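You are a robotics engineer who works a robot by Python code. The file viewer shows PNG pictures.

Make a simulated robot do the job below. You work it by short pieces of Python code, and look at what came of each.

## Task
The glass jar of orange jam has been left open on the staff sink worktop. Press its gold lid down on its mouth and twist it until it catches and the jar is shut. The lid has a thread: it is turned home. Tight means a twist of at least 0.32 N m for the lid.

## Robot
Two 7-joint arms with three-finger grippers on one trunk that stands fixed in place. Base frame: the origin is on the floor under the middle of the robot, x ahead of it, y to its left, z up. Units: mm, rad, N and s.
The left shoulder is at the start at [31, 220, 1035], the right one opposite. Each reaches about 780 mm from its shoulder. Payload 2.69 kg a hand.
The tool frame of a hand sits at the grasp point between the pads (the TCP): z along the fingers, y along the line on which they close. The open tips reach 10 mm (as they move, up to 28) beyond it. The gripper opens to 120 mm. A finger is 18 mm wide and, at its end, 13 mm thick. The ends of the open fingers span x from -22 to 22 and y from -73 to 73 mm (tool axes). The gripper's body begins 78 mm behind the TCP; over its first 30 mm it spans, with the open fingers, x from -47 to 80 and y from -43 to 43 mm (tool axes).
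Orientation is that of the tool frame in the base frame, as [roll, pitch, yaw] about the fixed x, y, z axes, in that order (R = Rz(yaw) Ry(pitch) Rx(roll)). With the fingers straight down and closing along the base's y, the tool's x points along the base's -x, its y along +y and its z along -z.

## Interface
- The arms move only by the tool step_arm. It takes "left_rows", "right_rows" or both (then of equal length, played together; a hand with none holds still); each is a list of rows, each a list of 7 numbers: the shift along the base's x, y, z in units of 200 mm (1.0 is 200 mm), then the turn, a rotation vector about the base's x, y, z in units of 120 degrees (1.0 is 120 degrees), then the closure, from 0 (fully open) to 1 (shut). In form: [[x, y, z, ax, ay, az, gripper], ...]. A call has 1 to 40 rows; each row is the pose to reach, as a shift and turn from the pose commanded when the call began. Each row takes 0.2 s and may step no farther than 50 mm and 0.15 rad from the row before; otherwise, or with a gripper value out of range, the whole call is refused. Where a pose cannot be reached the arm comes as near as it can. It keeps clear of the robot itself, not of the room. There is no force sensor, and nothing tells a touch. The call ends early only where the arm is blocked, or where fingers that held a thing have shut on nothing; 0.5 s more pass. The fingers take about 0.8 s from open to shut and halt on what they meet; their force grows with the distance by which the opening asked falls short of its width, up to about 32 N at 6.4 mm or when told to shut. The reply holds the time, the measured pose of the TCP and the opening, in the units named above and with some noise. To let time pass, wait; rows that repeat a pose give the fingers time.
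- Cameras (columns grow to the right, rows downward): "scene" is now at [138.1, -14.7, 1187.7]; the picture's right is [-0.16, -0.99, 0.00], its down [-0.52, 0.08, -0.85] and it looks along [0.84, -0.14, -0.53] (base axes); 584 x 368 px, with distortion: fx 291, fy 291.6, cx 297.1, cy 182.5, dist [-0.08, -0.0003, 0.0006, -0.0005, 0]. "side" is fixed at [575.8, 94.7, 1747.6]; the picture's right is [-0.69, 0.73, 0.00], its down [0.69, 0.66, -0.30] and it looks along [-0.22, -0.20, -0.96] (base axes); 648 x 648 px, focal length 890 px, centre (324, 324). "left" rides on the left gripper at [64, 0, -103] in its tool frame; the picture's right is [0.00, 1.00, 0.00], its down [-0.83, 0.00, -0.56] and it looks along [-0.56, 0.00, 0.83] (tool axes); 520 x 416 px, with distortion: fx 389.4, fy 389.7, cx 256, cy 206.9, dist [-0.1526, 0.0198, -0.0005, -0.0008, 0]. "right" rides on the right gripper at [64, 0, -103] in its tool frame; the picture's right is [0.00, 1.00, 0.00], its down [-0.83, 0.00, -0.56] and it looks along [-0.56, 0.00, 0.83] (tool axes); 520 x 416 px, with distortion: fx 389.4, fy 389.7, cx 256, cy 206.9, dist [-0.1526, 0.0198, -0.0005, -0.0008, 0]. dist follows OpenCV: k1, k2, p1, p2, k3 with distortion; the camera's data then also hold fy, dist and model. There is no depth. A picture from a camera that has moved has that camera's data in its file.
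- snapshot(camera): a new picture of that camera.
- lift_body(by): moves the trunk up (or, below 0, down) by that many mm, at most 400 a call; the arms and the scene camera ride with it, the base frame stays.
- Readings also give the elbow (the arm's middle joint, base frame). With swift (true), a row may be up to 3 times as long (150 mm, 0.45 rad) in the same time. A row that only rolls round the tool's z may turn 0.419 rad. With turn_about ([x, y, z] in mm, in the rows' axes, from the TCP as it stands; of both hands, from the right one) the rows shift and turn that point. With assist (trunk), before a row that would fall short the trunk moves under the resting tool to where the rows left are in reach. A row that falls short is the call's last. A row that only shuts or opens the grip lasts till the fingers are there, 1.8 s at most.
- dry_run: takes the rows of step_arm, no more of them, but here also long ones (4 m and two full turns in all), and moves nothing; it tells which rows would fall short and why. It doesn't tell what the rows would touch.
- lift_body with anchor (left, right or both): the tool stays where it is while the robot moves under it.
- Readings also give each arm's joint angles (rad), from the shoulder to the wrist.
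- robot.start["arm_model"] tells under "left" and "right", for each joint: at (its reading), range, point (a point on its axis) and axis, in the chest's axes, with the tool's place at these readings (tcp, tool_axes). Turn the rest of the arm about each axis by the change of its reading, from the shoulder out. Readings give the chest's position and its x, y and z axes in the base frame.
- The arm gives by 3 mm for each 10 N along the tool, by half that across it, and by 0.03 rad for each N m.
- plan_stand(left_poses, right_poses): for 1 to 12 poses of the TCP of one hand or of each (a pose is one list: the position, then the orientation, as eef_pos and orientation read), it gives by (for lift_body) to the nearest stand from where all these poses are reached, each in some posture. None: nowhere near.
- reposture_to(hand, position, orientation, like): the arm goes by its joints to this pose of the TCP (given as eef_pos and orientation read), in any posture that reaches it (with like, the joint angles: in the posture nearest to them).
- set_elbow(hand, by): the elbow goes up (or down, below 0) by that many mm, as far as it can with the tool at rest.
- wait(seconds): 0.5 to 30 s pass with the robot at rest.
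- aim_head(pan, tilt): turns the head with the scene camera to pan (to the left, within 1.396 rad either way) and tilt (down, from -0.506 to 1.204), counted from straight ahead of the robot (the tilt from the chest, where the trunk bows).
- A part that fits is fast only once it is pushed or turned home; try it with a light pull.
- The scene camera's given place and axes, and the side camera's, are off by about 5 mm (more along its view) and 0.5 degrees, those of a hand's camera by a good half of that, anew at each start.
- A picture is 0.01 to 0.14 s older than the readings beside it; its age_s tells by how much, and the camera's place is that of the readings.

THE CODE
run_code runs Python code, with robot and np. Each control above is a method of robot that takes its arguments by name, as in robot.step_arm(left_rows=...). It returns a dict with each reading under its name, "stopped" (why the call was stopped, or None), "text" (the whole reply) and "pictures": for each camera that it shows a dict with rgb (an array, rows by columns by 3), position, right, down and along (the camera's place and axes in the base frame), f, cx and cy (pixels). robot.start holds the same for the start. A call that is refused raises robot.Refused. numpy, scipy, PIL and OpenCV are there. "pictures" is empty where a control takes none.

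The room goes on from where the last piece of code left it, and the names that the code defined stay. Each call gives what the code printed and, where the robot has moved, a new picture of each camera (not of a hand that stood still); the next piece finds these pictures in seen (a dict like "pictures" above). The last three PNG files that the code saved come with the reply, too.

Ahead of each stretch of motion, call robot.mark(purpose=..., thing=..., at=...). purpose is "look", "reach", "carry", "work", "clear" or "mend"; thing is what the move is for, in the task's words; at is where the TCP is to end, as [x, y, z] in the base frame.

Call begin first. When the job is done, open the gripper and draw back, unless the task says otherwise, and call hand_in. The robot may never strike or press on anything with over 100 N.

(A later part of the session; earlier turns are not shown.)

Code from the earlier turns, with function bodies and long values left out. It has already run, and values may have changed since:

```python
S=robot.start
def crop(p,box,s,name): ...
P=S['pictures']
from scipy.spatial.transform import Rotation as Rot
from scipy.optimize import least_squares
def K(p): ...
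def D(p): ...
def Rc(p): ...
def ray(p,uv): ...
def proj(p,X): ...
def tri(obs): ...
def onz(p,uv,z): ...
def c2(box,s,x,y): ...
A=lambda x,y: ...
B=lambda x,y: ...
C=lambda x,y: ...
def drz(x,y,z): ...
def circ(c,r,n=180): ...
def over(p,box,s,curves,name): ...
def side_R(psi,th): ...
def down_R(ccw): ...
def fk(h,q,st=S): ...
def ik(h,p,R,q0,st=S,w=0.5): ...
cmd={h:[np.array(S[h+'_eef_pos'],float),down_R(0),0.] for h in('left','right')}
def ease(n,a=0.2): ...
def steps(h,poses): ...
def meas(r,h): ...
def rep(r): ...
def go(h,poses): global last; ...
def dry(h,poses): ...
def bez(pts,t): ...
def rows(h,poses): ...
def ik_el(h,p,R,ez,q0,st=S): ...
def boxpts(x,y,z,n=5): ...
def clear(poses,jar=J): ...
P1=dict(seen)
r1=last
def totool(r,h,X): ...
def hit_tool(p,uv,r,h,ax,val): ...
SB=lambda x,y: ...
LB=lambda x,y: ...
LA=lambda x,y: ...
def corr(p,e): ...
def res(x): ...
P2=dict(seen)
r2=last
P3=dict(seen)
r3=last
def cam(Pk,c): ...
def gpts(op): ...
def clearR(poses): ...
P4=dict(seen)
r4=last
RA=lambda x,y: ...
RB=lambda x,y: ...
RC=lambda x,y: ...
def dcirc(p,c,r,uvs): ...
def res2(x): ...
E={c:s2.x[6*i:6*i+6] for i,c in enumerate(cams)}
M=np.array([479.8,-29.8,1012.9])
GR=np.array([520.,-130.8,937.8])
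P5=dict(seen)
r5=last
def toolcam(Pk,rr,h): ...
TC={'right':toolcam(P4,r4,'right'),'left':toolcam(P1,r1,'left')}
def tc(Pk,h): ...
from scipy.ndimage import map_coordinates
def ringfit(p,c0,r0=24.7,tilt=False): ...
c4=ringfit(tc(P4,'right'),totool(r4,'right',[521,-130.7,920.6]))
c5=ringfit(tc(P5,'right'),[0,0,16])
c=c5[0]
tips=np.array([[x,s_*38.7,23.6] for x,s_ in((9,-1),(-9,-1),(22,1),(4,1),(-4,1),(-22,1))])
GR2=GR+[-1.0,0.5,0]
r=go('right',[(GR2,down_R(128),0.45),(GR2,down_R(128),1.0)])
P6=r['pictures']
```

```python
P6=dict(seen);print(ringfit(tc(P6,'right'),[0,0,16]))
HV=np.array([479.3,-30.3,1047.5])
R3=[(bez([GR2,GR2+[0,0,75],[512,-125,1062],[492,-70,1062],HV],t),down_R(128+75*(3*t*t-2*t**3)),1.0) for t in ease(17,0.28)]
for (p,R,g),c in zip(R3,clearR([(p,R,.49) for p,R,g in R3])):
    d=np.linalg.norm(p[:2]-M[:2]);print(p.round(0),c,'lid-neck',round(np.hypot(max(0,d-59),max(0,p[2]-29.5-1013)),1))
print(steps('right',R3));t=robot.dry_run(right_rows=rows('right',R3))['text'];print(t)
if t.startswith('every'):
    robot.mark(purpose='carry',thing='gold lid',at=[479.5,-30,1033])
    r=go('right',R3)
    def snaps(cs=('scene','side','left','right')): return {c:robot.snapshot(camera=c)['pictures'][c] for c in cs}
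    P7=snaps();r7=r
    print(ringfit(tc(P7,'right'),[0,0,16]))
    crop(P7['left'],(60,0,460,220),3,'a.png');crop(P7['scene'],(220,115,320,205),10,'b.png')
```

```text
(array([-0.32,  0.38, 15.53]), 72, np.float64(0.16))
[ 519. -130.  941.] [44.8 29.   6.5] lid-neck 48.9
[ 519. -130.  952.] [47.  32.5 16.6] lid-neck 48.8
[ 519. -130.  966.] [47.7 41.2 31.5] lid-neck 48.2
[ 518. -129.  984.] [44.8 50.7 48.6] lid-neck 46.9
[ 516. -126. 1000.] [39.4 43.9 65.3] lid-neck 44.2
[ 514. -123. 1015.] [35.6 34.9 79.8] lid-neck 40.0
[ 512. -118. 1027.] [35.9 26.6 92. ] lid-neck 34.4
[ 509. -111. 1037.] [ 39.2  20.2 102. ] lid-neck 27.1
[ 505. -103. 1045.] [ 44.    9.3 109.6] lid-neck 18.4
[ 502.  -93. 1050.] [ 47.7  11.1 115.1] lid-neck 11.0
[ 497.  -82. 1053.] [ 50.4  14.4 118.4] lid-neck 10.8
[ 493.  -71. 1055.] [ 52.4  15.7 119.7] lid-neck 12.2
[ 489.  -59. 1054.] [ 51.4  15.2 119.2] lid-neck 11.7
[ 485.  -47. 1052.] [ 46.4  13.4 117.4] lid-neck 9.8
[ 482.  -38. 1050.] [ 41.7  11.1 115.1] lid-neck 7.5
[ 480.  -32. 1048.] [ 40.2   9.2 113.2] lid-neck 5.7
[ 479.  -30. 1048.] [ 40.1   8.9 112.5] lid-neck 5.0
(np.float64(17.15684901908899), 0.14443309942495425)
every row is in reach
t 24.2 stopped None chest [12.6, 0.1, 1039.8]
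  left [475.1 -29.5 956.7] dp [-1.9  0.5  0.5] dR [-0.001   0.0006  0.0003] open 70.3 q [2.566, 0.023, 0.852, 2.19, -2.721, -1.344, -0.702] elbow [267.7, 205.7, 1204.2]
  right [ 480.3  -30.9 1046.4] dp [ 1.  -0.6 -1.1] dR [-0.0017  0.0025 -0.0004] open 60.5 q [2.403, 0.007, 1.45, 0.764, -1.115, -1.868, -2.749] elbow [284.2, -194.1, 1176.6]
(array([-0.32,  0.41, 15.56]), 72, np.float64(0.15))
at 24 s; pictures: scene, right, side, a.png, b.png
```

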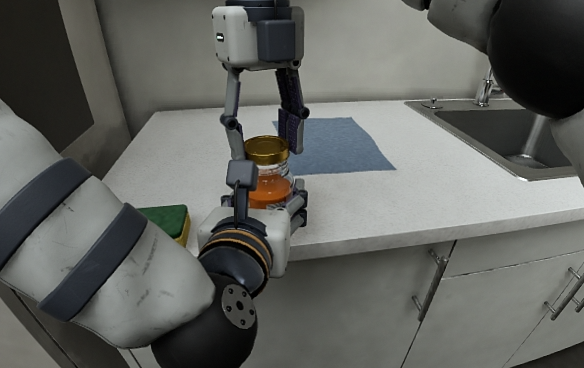

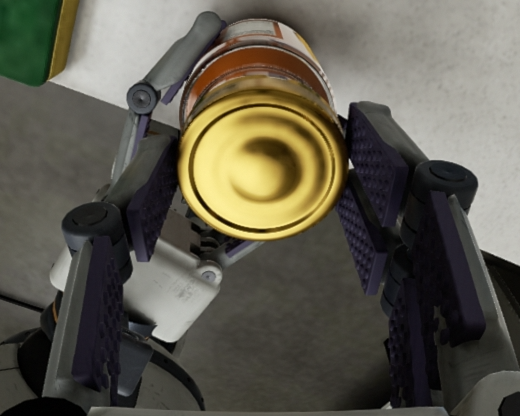

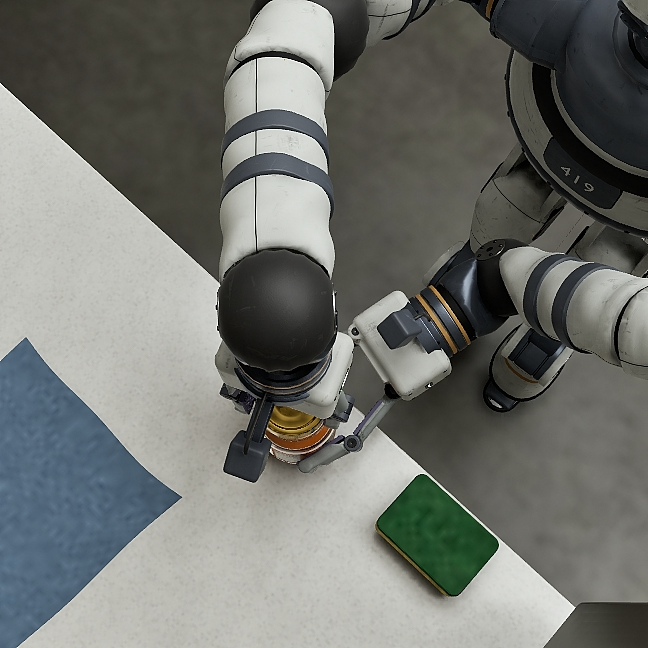

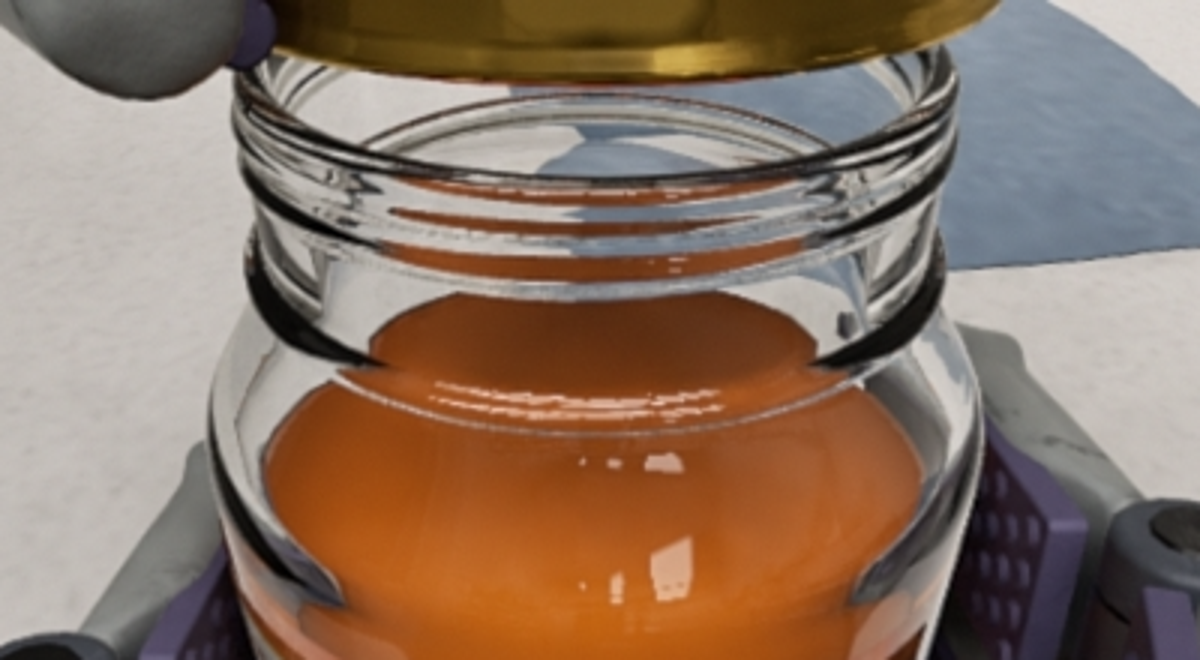

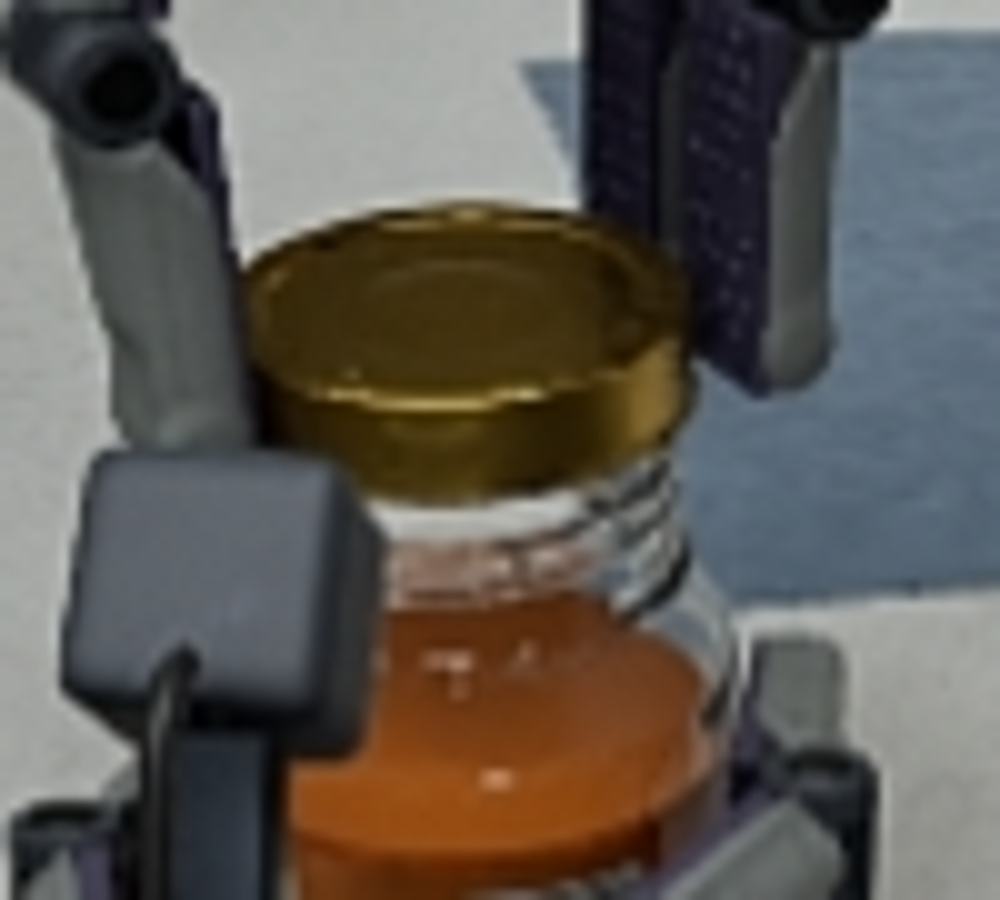

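```python
zt=1031.3
cs=[circ([*M[:2],zt],24.7,90),circ([*M[:2],zt-1],30.3,90),circ([*M[:2],zt-13.2],30.6,90),circ(M-[0,0,.5],27.2,90),circ(M-[0,0,33],35.6,90)]
over(corr(dict(P3['left'],rgb=P7['left']['rgb']),E['left']),(60,0,460,220),3,cs,'a.png');over(cam(P7,'side'),(240,370,360,480),9,cs,'b.png')
c=np.array([-0.32,0.41,15.56])
over(tc(P7,'right'),(160,0,370,170),6,[circ(c,24.7),circ(c+[0,0,13.2],30.6),circ(c+[0,0,51.5],35.6),circ(c+[0,0,118],35.4)],'c.png')
```

```text
at 24 s; pictures: a.png, b.png, c.png
```

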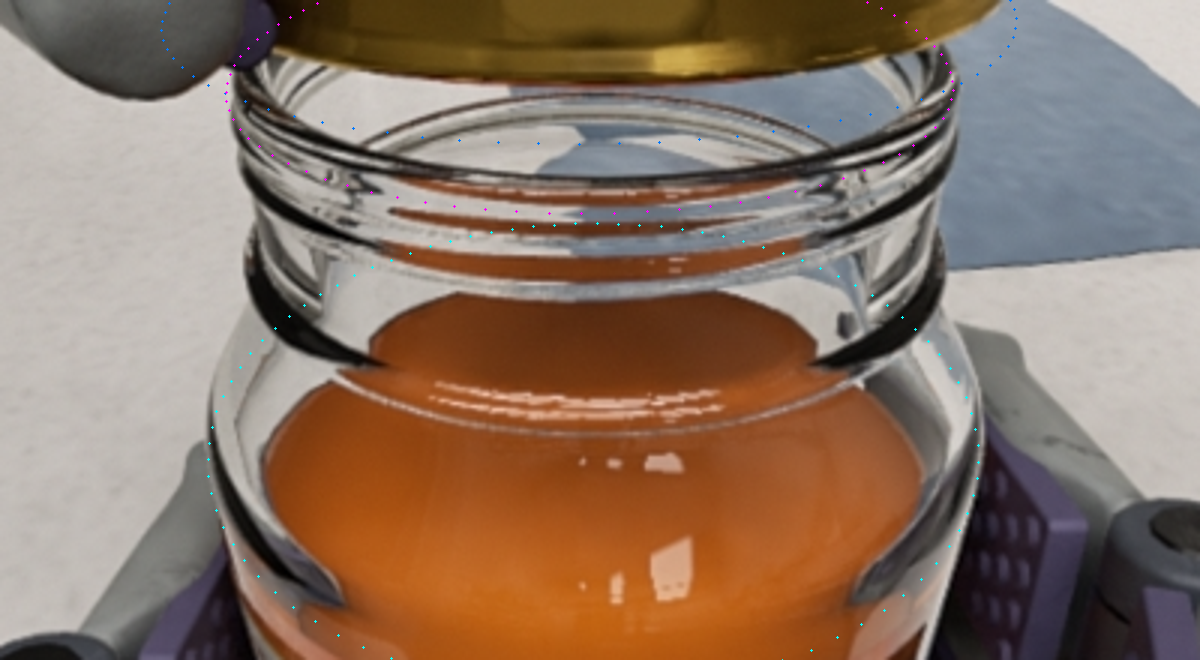

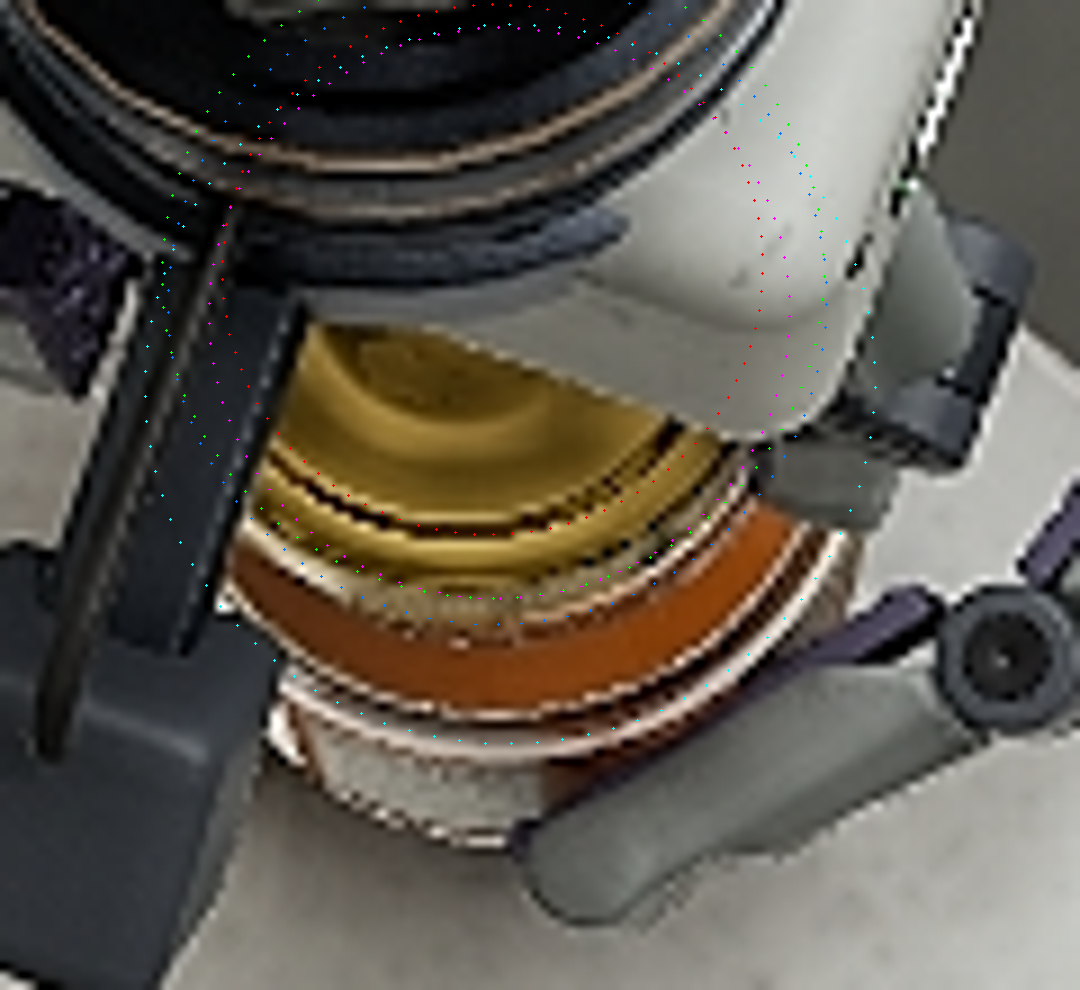

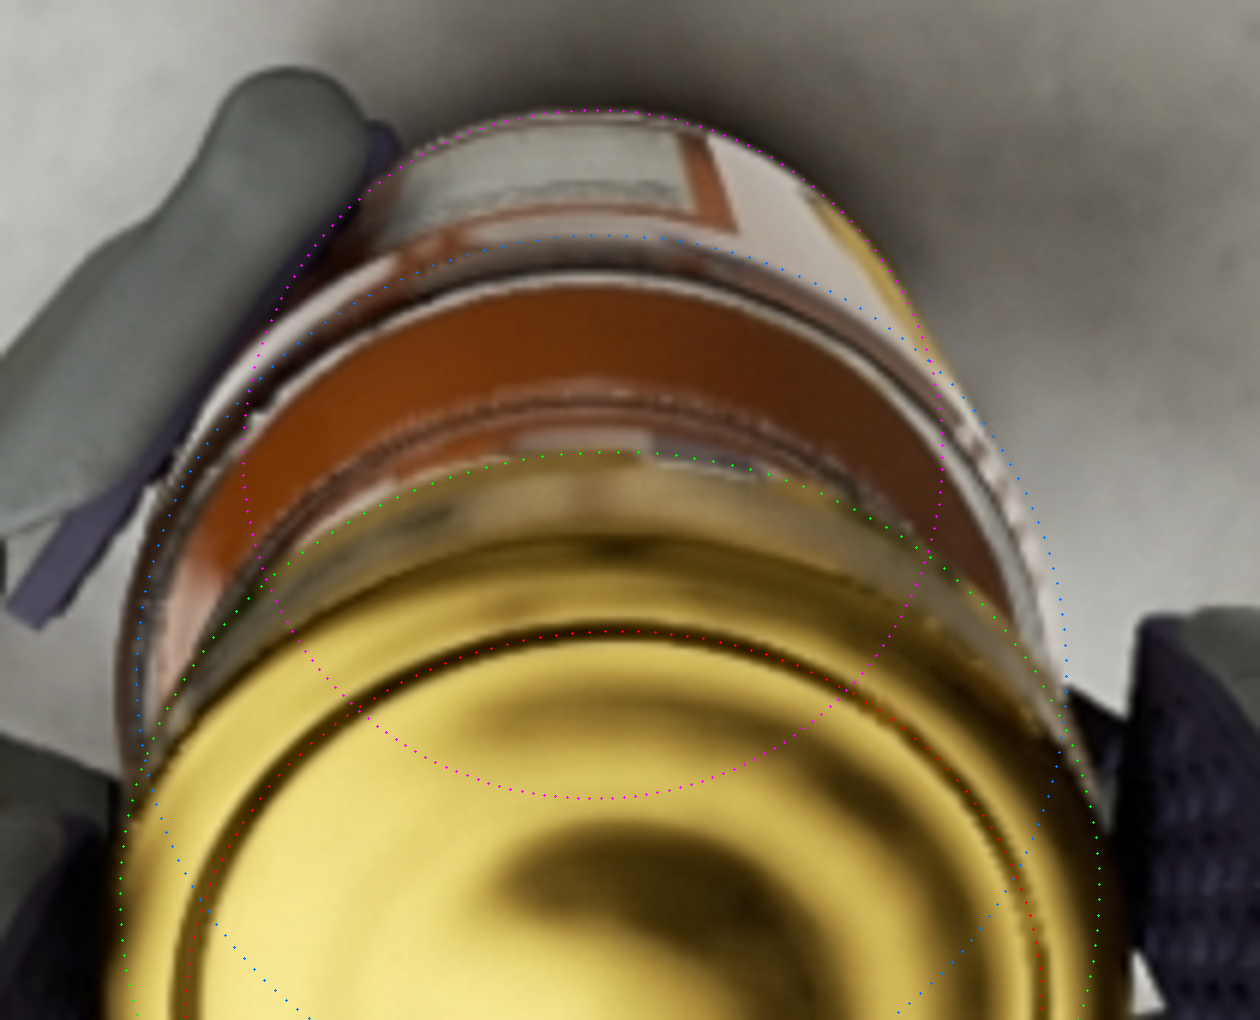

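```python
AX=HV[:2]+[-0.5,1.2]
R4=[([*(HV[:2]+(AX-HV[:2])*min(1,t*4)),HV[2]+(1032-HV[2])*t],down_R(203),1.0) for t in ease(8,0.35)]
robot.mark(purpose='work',thing='gold lid',at=[*AX,1032])
r=go('right',R4)
P8=snaps();r8=r
print(ringfit(tc(P8,'right'),[0,0,16]))
crop(P8['left'],(60,0,460,220),3,'a.png');crop(P8['scene'],(220,115,320,205),10,'b.png')
over(tc(P8,'right'),(160,0,370,170),6,[circ(c,24.7),circ(c+[0,0,13.2],30.6),circ(c+[0,0,37],35.6),circ(c+[0,0,104],35.4)],'c.png')
```

```text
t 25.9 stopped None chest [12.2, 0.1, 1039.9]
  left [475.1 -29.2 956.7] dp [-1.9  0.8  0.5] dR [-0.0036  0.0033  0.0047] open 70.3 q [2.562, 0.023, 0.852, 2.19, -2.723, -1.346, -0.7] elbow [268.1, 202.1, 1204.5]
  right [ 479.3  -29.3 1035. ] dp [ 0.5 -0.2  3. ] dR [ 0.0008 -0.0008 -0.0004] open 60.5 q [2.391, 0.031, 1.442, 0.834, -1.114, -1.829, -2.712] elbow [288.6, -202.3, 1173.0]
(array([5.33, 1.74, 6.01]), 45, np.float64(0.27))
at 26 s; pictures: scene, right, side, a.png, b.png, c.png
```

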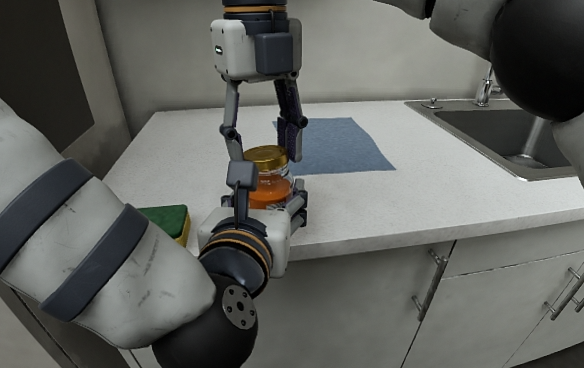

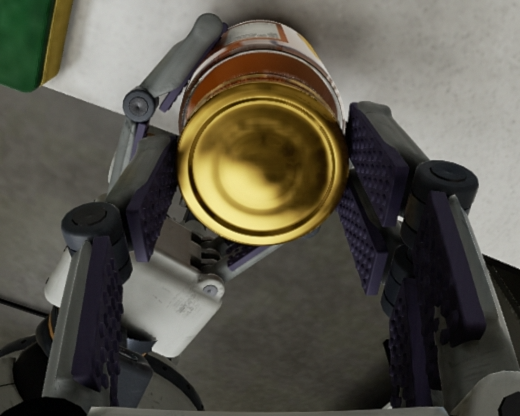

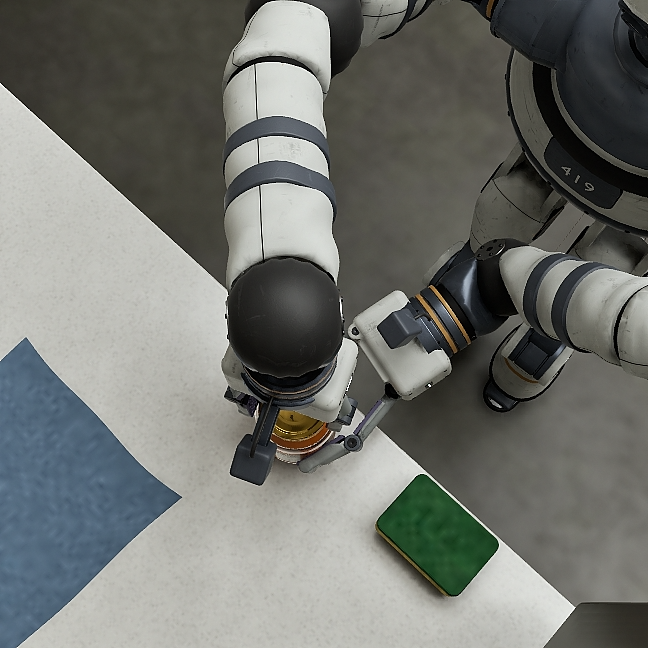

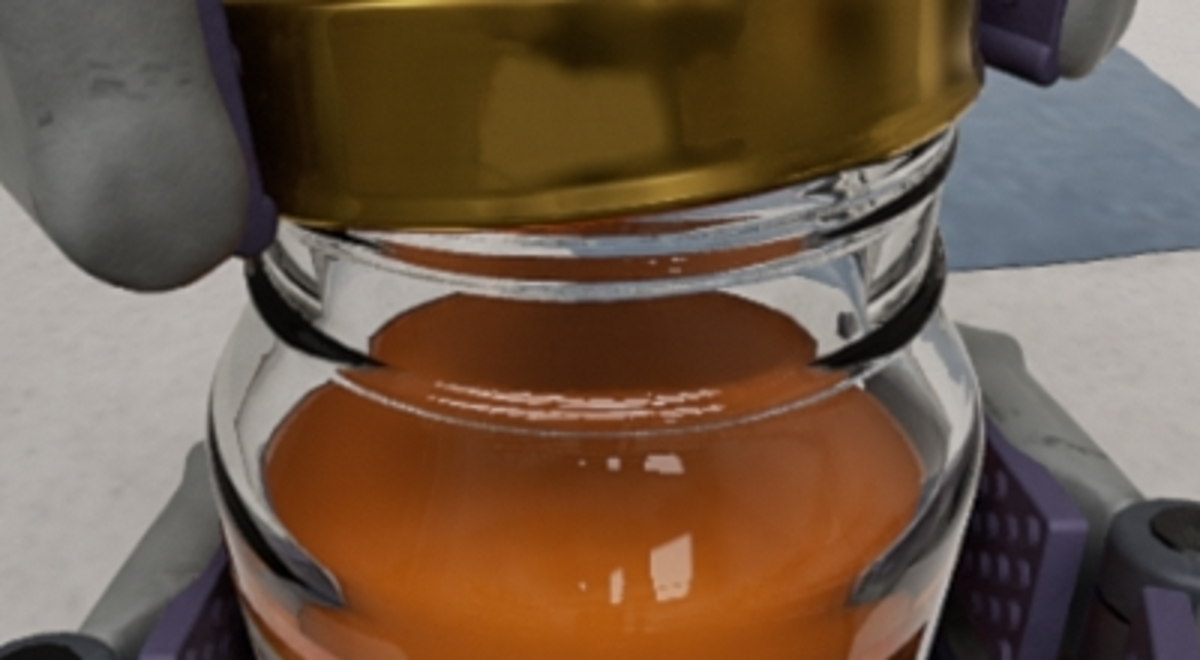

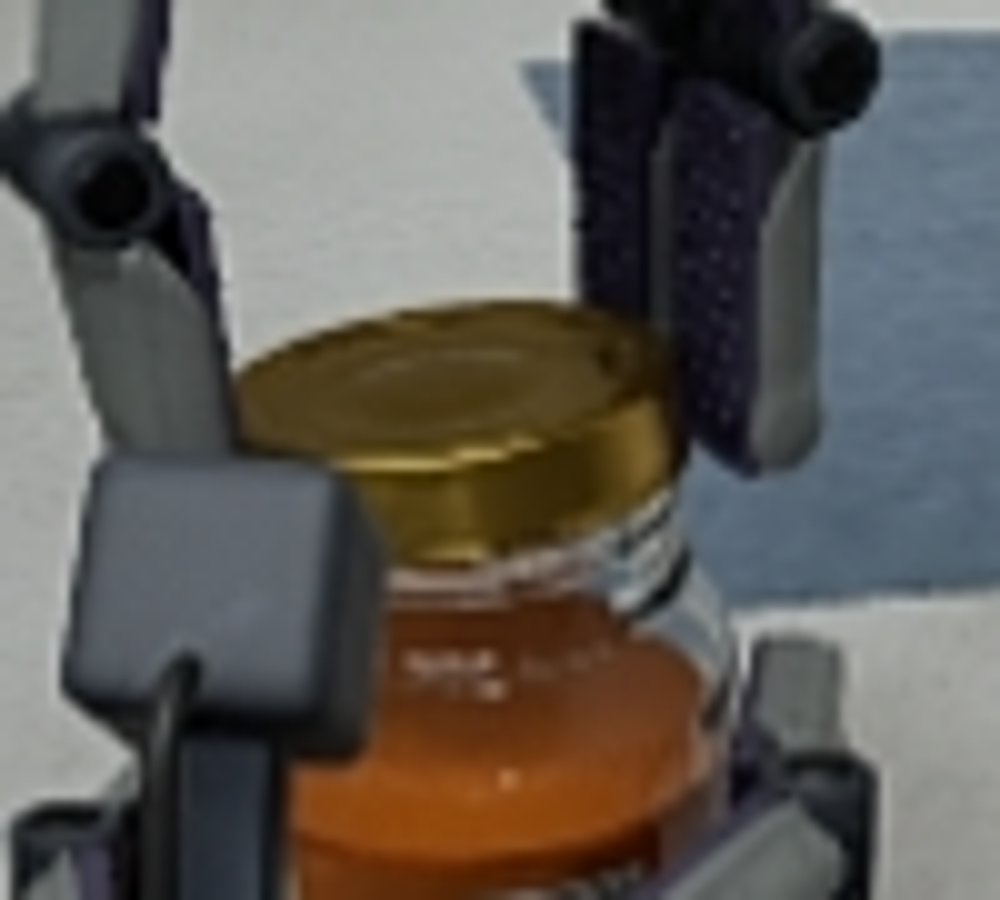

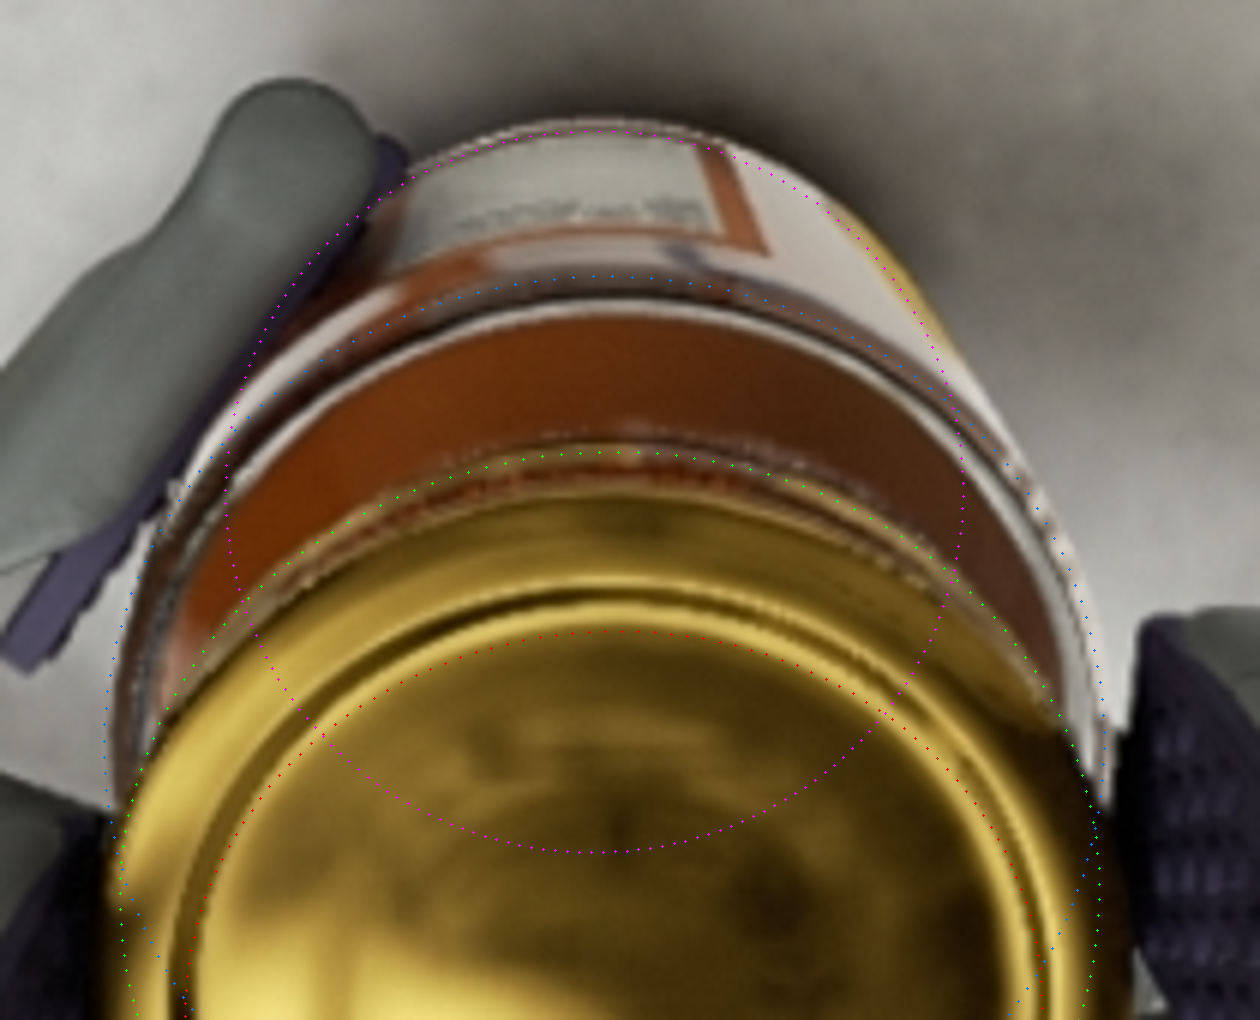

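```python
def tcirc(c,rv,r,dz=0,n=90):
    return np.array(c)+Rot.from_rotvec([rv[0],rv[1],0]).apply(circ([0,0,dz],r,n))
def dtc(p,c,rv,r,dz,uvs):
    Rl=Rot.from_rotvec([rv[0],rv[1],0]).inv();o=[]
    for uv in uvs:
        a,d=ray(p,uv);a=Rl.apply(a-c);d=Rl.apply(d);X=a+d*(dz-a[2])/d[2];o.append(np.hypot(X[0],X[1])-r)
    return np.array(o)
def ringfit5(p,x0,r0=24.7,ws=(2,1.2,1.0)):
    g=p['rgb'].astype(float).mean(2);x=np.array(x0,float)
    for w in ws:
        pts=[];Rl=Rot.from_rotvec([x[3],x[4],0])
        for a in np.linspace(0,2*np.pi,72,endpoint=False):
            rr=np.linspace(r0-w,r0+w,61);uv=proj(p,x[:3]+Rl.apply(np.c_[rr*np.cos(a),rr*np.sin(a),0*rr]));v=map_coordinates(g,uv.T[::-1],order=3);k=v.argmin()
            if 3<k<57 and min(v[:k].max(),v[k:].max())-v[k]>8:pts.append(uv[k])
        f=least_squares(lambda x:dtc(p,x[:3],x[3:],r0,0,pts),x,loss='soft_l1',f_scale=.2,x_scale=[1,1,1,.03,.03]);x=f.x
    return x,len(pts),np.std(f.fun).round(2)
f7=ringfit5(tc(P7,'right'),[-.3,.4,15.5,0,0]);f8=ringfit5(tc(P8,'right'),[.5,.4,14.5,0,-.17]);print(f7,f8)
x=f8[0]
over(tc(P8,'right'),(160,60,370,260),5,[tcirc(x[:3],x[3:],24.7),tcirc(x[:3],x[3:],30.3,1),tcirc(x[:3],x[3:],30.6,13)],'a.png')
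cs=[circ([*M[:2],zt],24.7,60),circ([*M[:2],zt-1],30.3,60),circ([*M[:2],zt-13.2],30.6,60),circ(M-[0,0,.5],27.2,60),circ(M-[0,0,33],35.6,60)]
over(cam(P7,'scene'),(230,125,305,195),14,cs,'b.png')
print(P7['scene']['position'],P3['scene']['position'],P7['scene']['along'],P3['scene']['along'])
over(cam(P3,'side'),(250,360,345,470),10,[circ(M,24,60),circ(M-[0,0,1],27.2,60),circ(M-[0,0,17],28.5,60),circ(M-[0,0,38],35.8,60)],'c.png')
```

```text
(array([-0.26289465,  0.35233091, 15.50872428, -0.01483108,  0.00635843]), 72, np.float64(0.19)) (array([ 0.9690718 ,  0.29729085, 14.81764306, -0.01304142, -0.14939635]), 60, np.float64(0.2))
[ 138.6  -14.7 1187.2] [ 138.2  -14.8 1187.9] [ 0.8397 -0.1353 -0.526 ] [ 0.8396 -0.1352 -0.5261]
at 26 s; pictures: a.png, b.png, c.png
```

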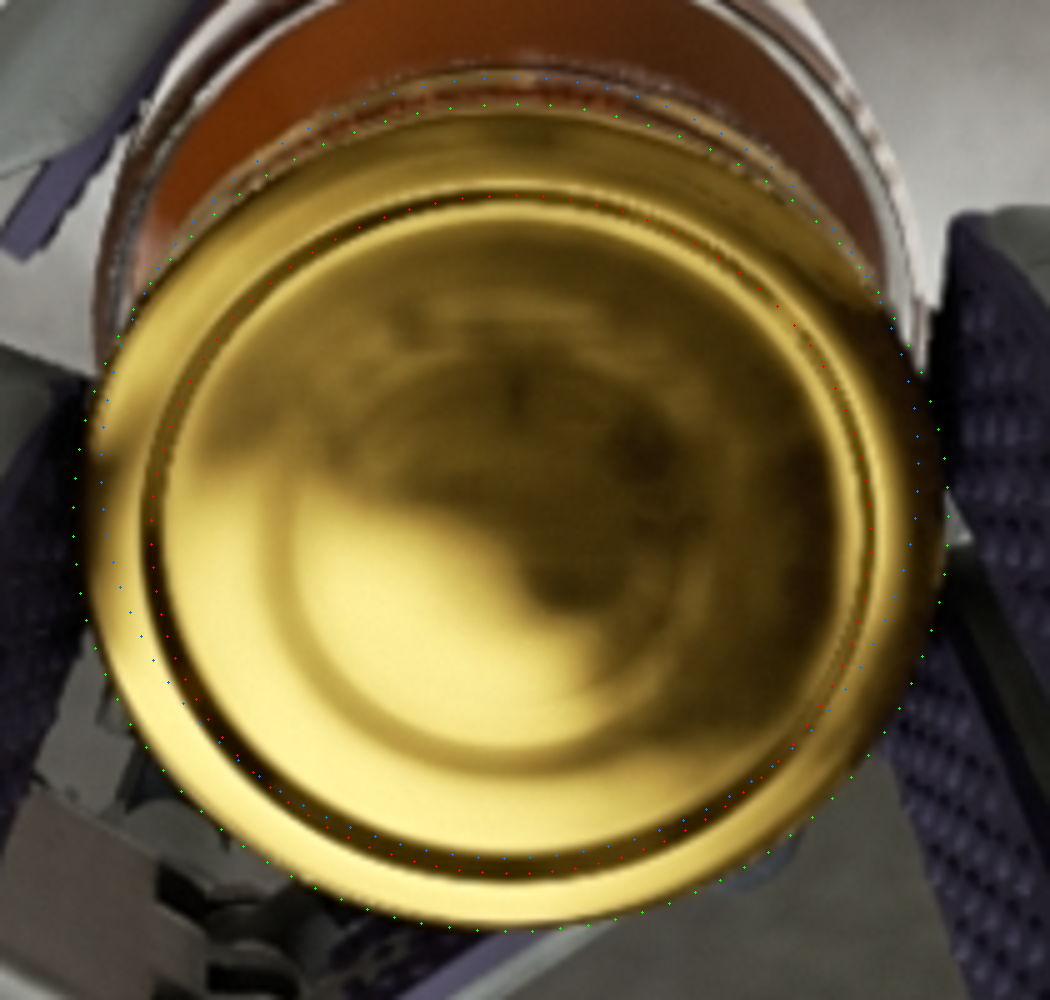

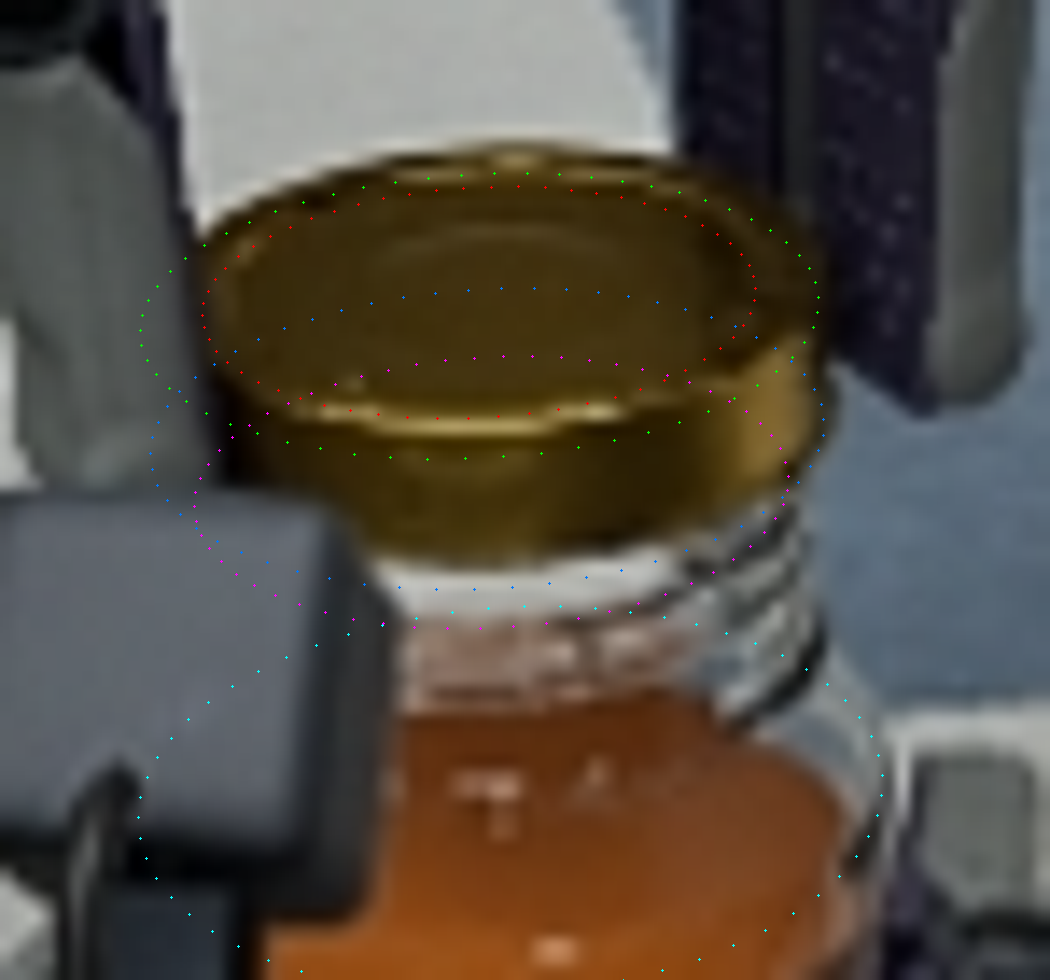

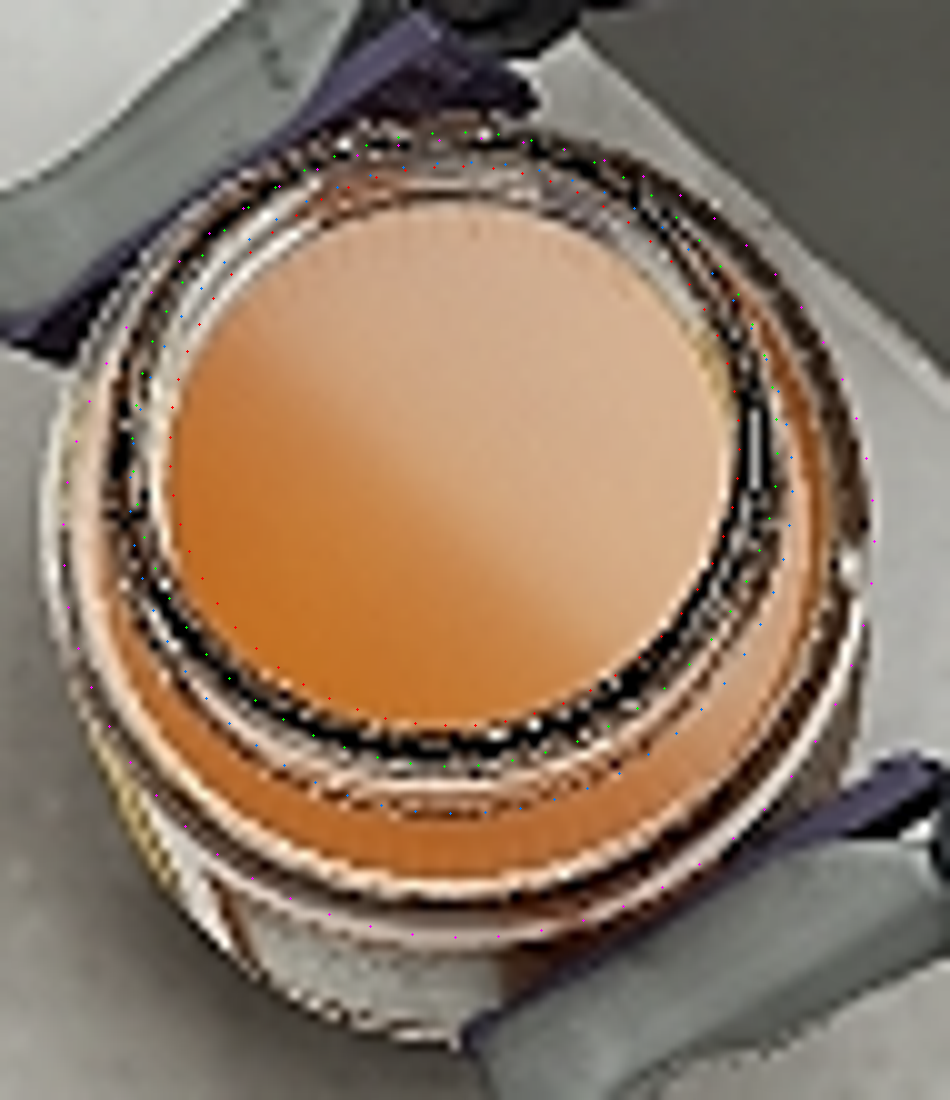

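```python
# jar neck bead as seen by right camera at hover, relative to lid
RCc=lambda x,y:c2((160,0),6,x,y)
bead=[RCc(*u) for u in((600,401),(500,412),(400,450),(300,520),(230,600),(700,412),(800,452),(850,487))]
for dz in (35,37.5,40):
    f=least_squares(lambda x:dcirc(tc(P7,'right'),np.array([x[0],x[1],15.56+dz]),x[2],bead),[0,0,28.4]);g=least_squares(lambda x:dcirc(tc(P7,'right'),np.array([x[0],x[1],15.56+dz]),28.4,bead),[0,0])
    print(dz,f.x.round(2),g.x.round(2),np.abs(g.fun).max().round(2))
LC=lambda Pk:corr(dict(P3['left'],rgb=Pk['left']['rgb']),E['left'])
M=np.array([480.4,-30.4,1013.0])
Rr=down_R(203);x=f8[0]
def lidc(T,x,Rr): return [T+Rr.apply(tcirc(x[:3],x[3:],r_,dz,120)) for r_,dz in((24.7,0),(29.8,1),(30.6,12.8))]
T=np.array([479.3,-29.3,1036.5])
cs=lidc(T,x,Rr)+[circ(M,24,90),circ(M-[0,0,1],27.2,90),circ(M-[0,0,17],28.5,90)]
over(LC(P8),(110,0,410,160),5,cs,'a.png');over(cam(P8,'side'),(250,390,345,470),12,cs,'b.png');over(cam(P8,'scene'),(230,125,305,195),14,cs,'c.png')
```

```text
35 [-1.5  -0.38 29.16] [-0.65 -0.53] 0.34
37.5 [-2.6  -0.34 29.64] [-1.2  -0.59] 0.46
40 [-3.69 -0.3  30.11] [-1.76 -0.65] 0.58
at 26 s; pictures: a.png, b.png, c.png
```

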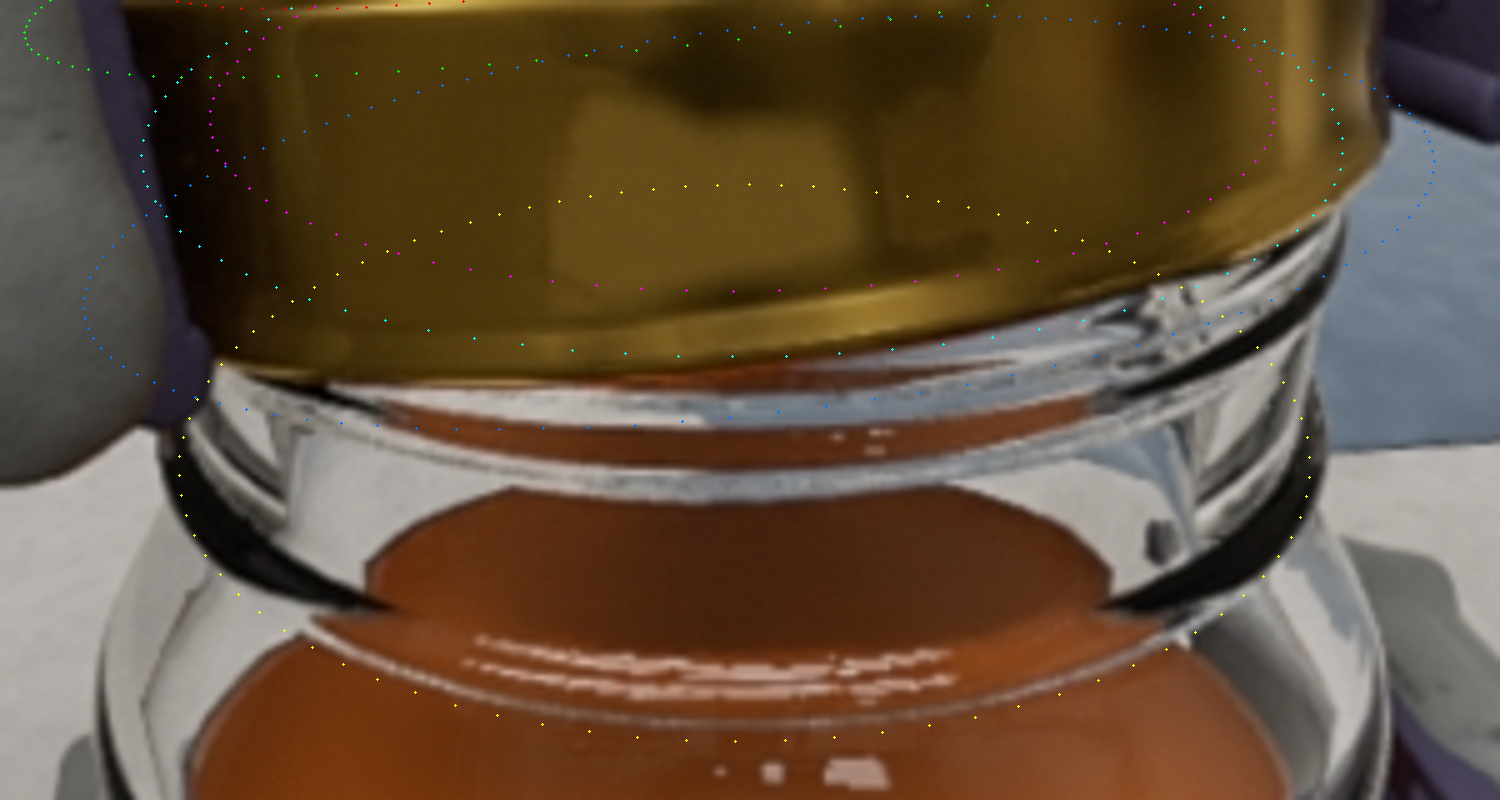

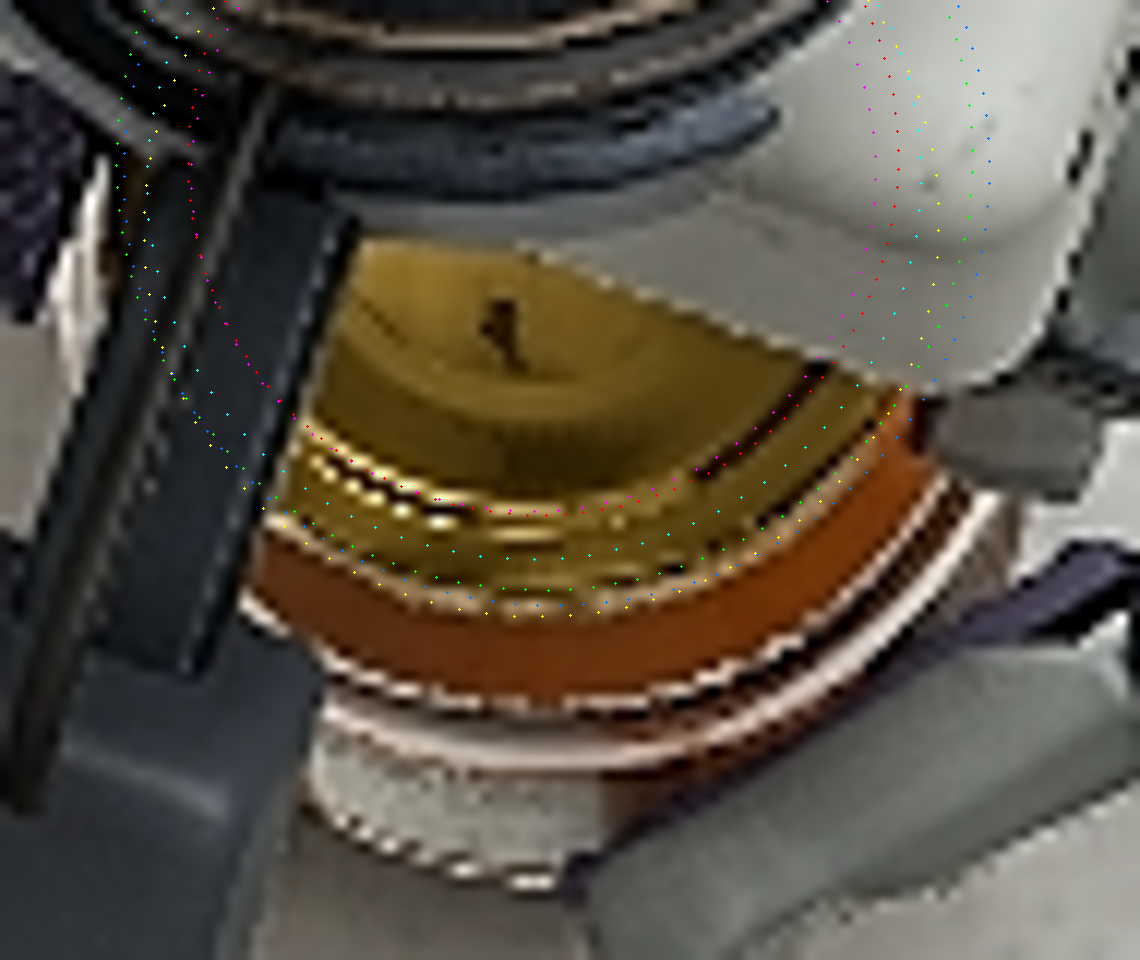

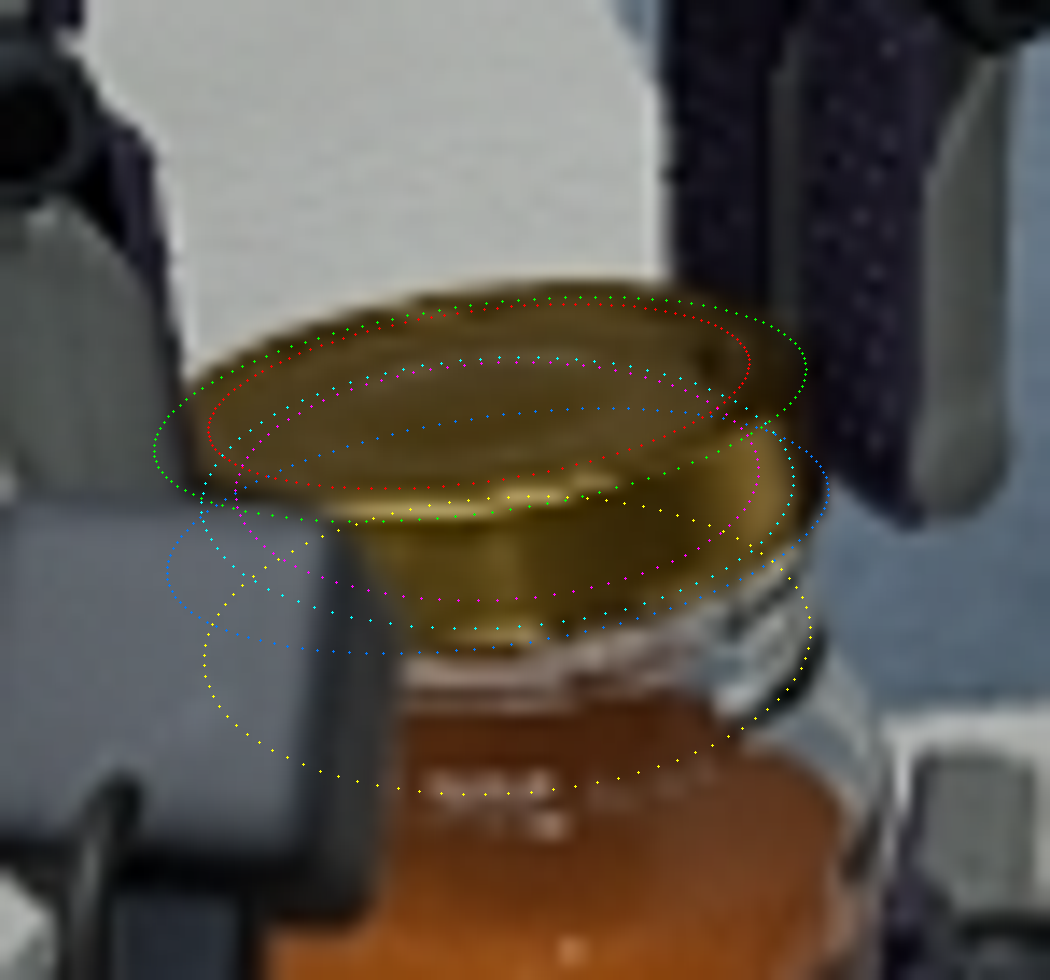

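```python
ux=Rr.apply([1,0,0]);uy=Rr.apply([0,1,0])
T1=cmd['right'][0]+[0,0,3.5]-1.5*ux+0.6*uy
piv_t=x[:3]+Rot.from_rotvec([0,x[4],0]).apply([29,0,13]);piv=T1+Rr.apply(piv_t)
R5=[(cmd['right'][0]+[0,0,3.0]-0.4*ux+0.2*uy,Rr,1.0),(T1,Rr,1.0)]
for t in ease(6,0.4):
    Rn=Rr*Rot.from_rotvec([0,0.15*t,0]);R5.append((piv-Rn.apply(piv_t),Rn,1.0))
print(np.round([p for p,_,_ in R5],1),clearR([(p,R,.49) for p,R,g in R5]).min(0))
robot.mark(purpose='mend',thing='gold lid',at=list(R5[-1][0]))
r=go('right',R5)
P9=snaps();r9=r
f9=ringfit5(tc(P9,'right'),f8[0]);print(f9)
crop(P9['left'],(60,0,460,220),3,'a.png');crop(P9['scene'],(220,115,320,205),10,'b.png')
```

```text
[[ 478.5  -29.4 1035. ]
 [ 477.7  -30.2 1035.5]
 [ 477.3  -30.4 1035.2]
 [ 476.5  -30.7 1034.4]
 [ 475.5  -31.1 1033.3]
 [ 474.6  -31.5 1032.3]
 [ 473.8  -31.9 1031.4]
 [ 473.5  -32.  1031. ]] [20.8  1.  92.8]
t 27.8 stopped None chest [12.4, 0.1, 1039.9]
  left [473.8 -30.5 956.1] dp [-3.2 -0.5 -0.1] dR [ 0.0003 -0.0049  0.0032] open 70.3 q [2.564, 0.019, 0.85, 2.192, -2.726, -1.351, -0.7] elbow [268.8, 203.1, 1202.6]
  right [ 474.8  -32.4 1032.5] dp [ 1.3 -0.4  1.5] dR [ 0.0029  0.0023 -0.0019] open 60.5 q [2.429, 0.199, 1.45, 1.169, -1.147, -1.646, -2.56] elbow [281.3, -250.8, 1183.4]
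(array([ 0.85927573,  0.28510058, 15.01632546, -0.00902753, -0.13850713]), 72, np.float64(0.26))
at 28 s; pictures: scene, right, side, a.png, b.png
```

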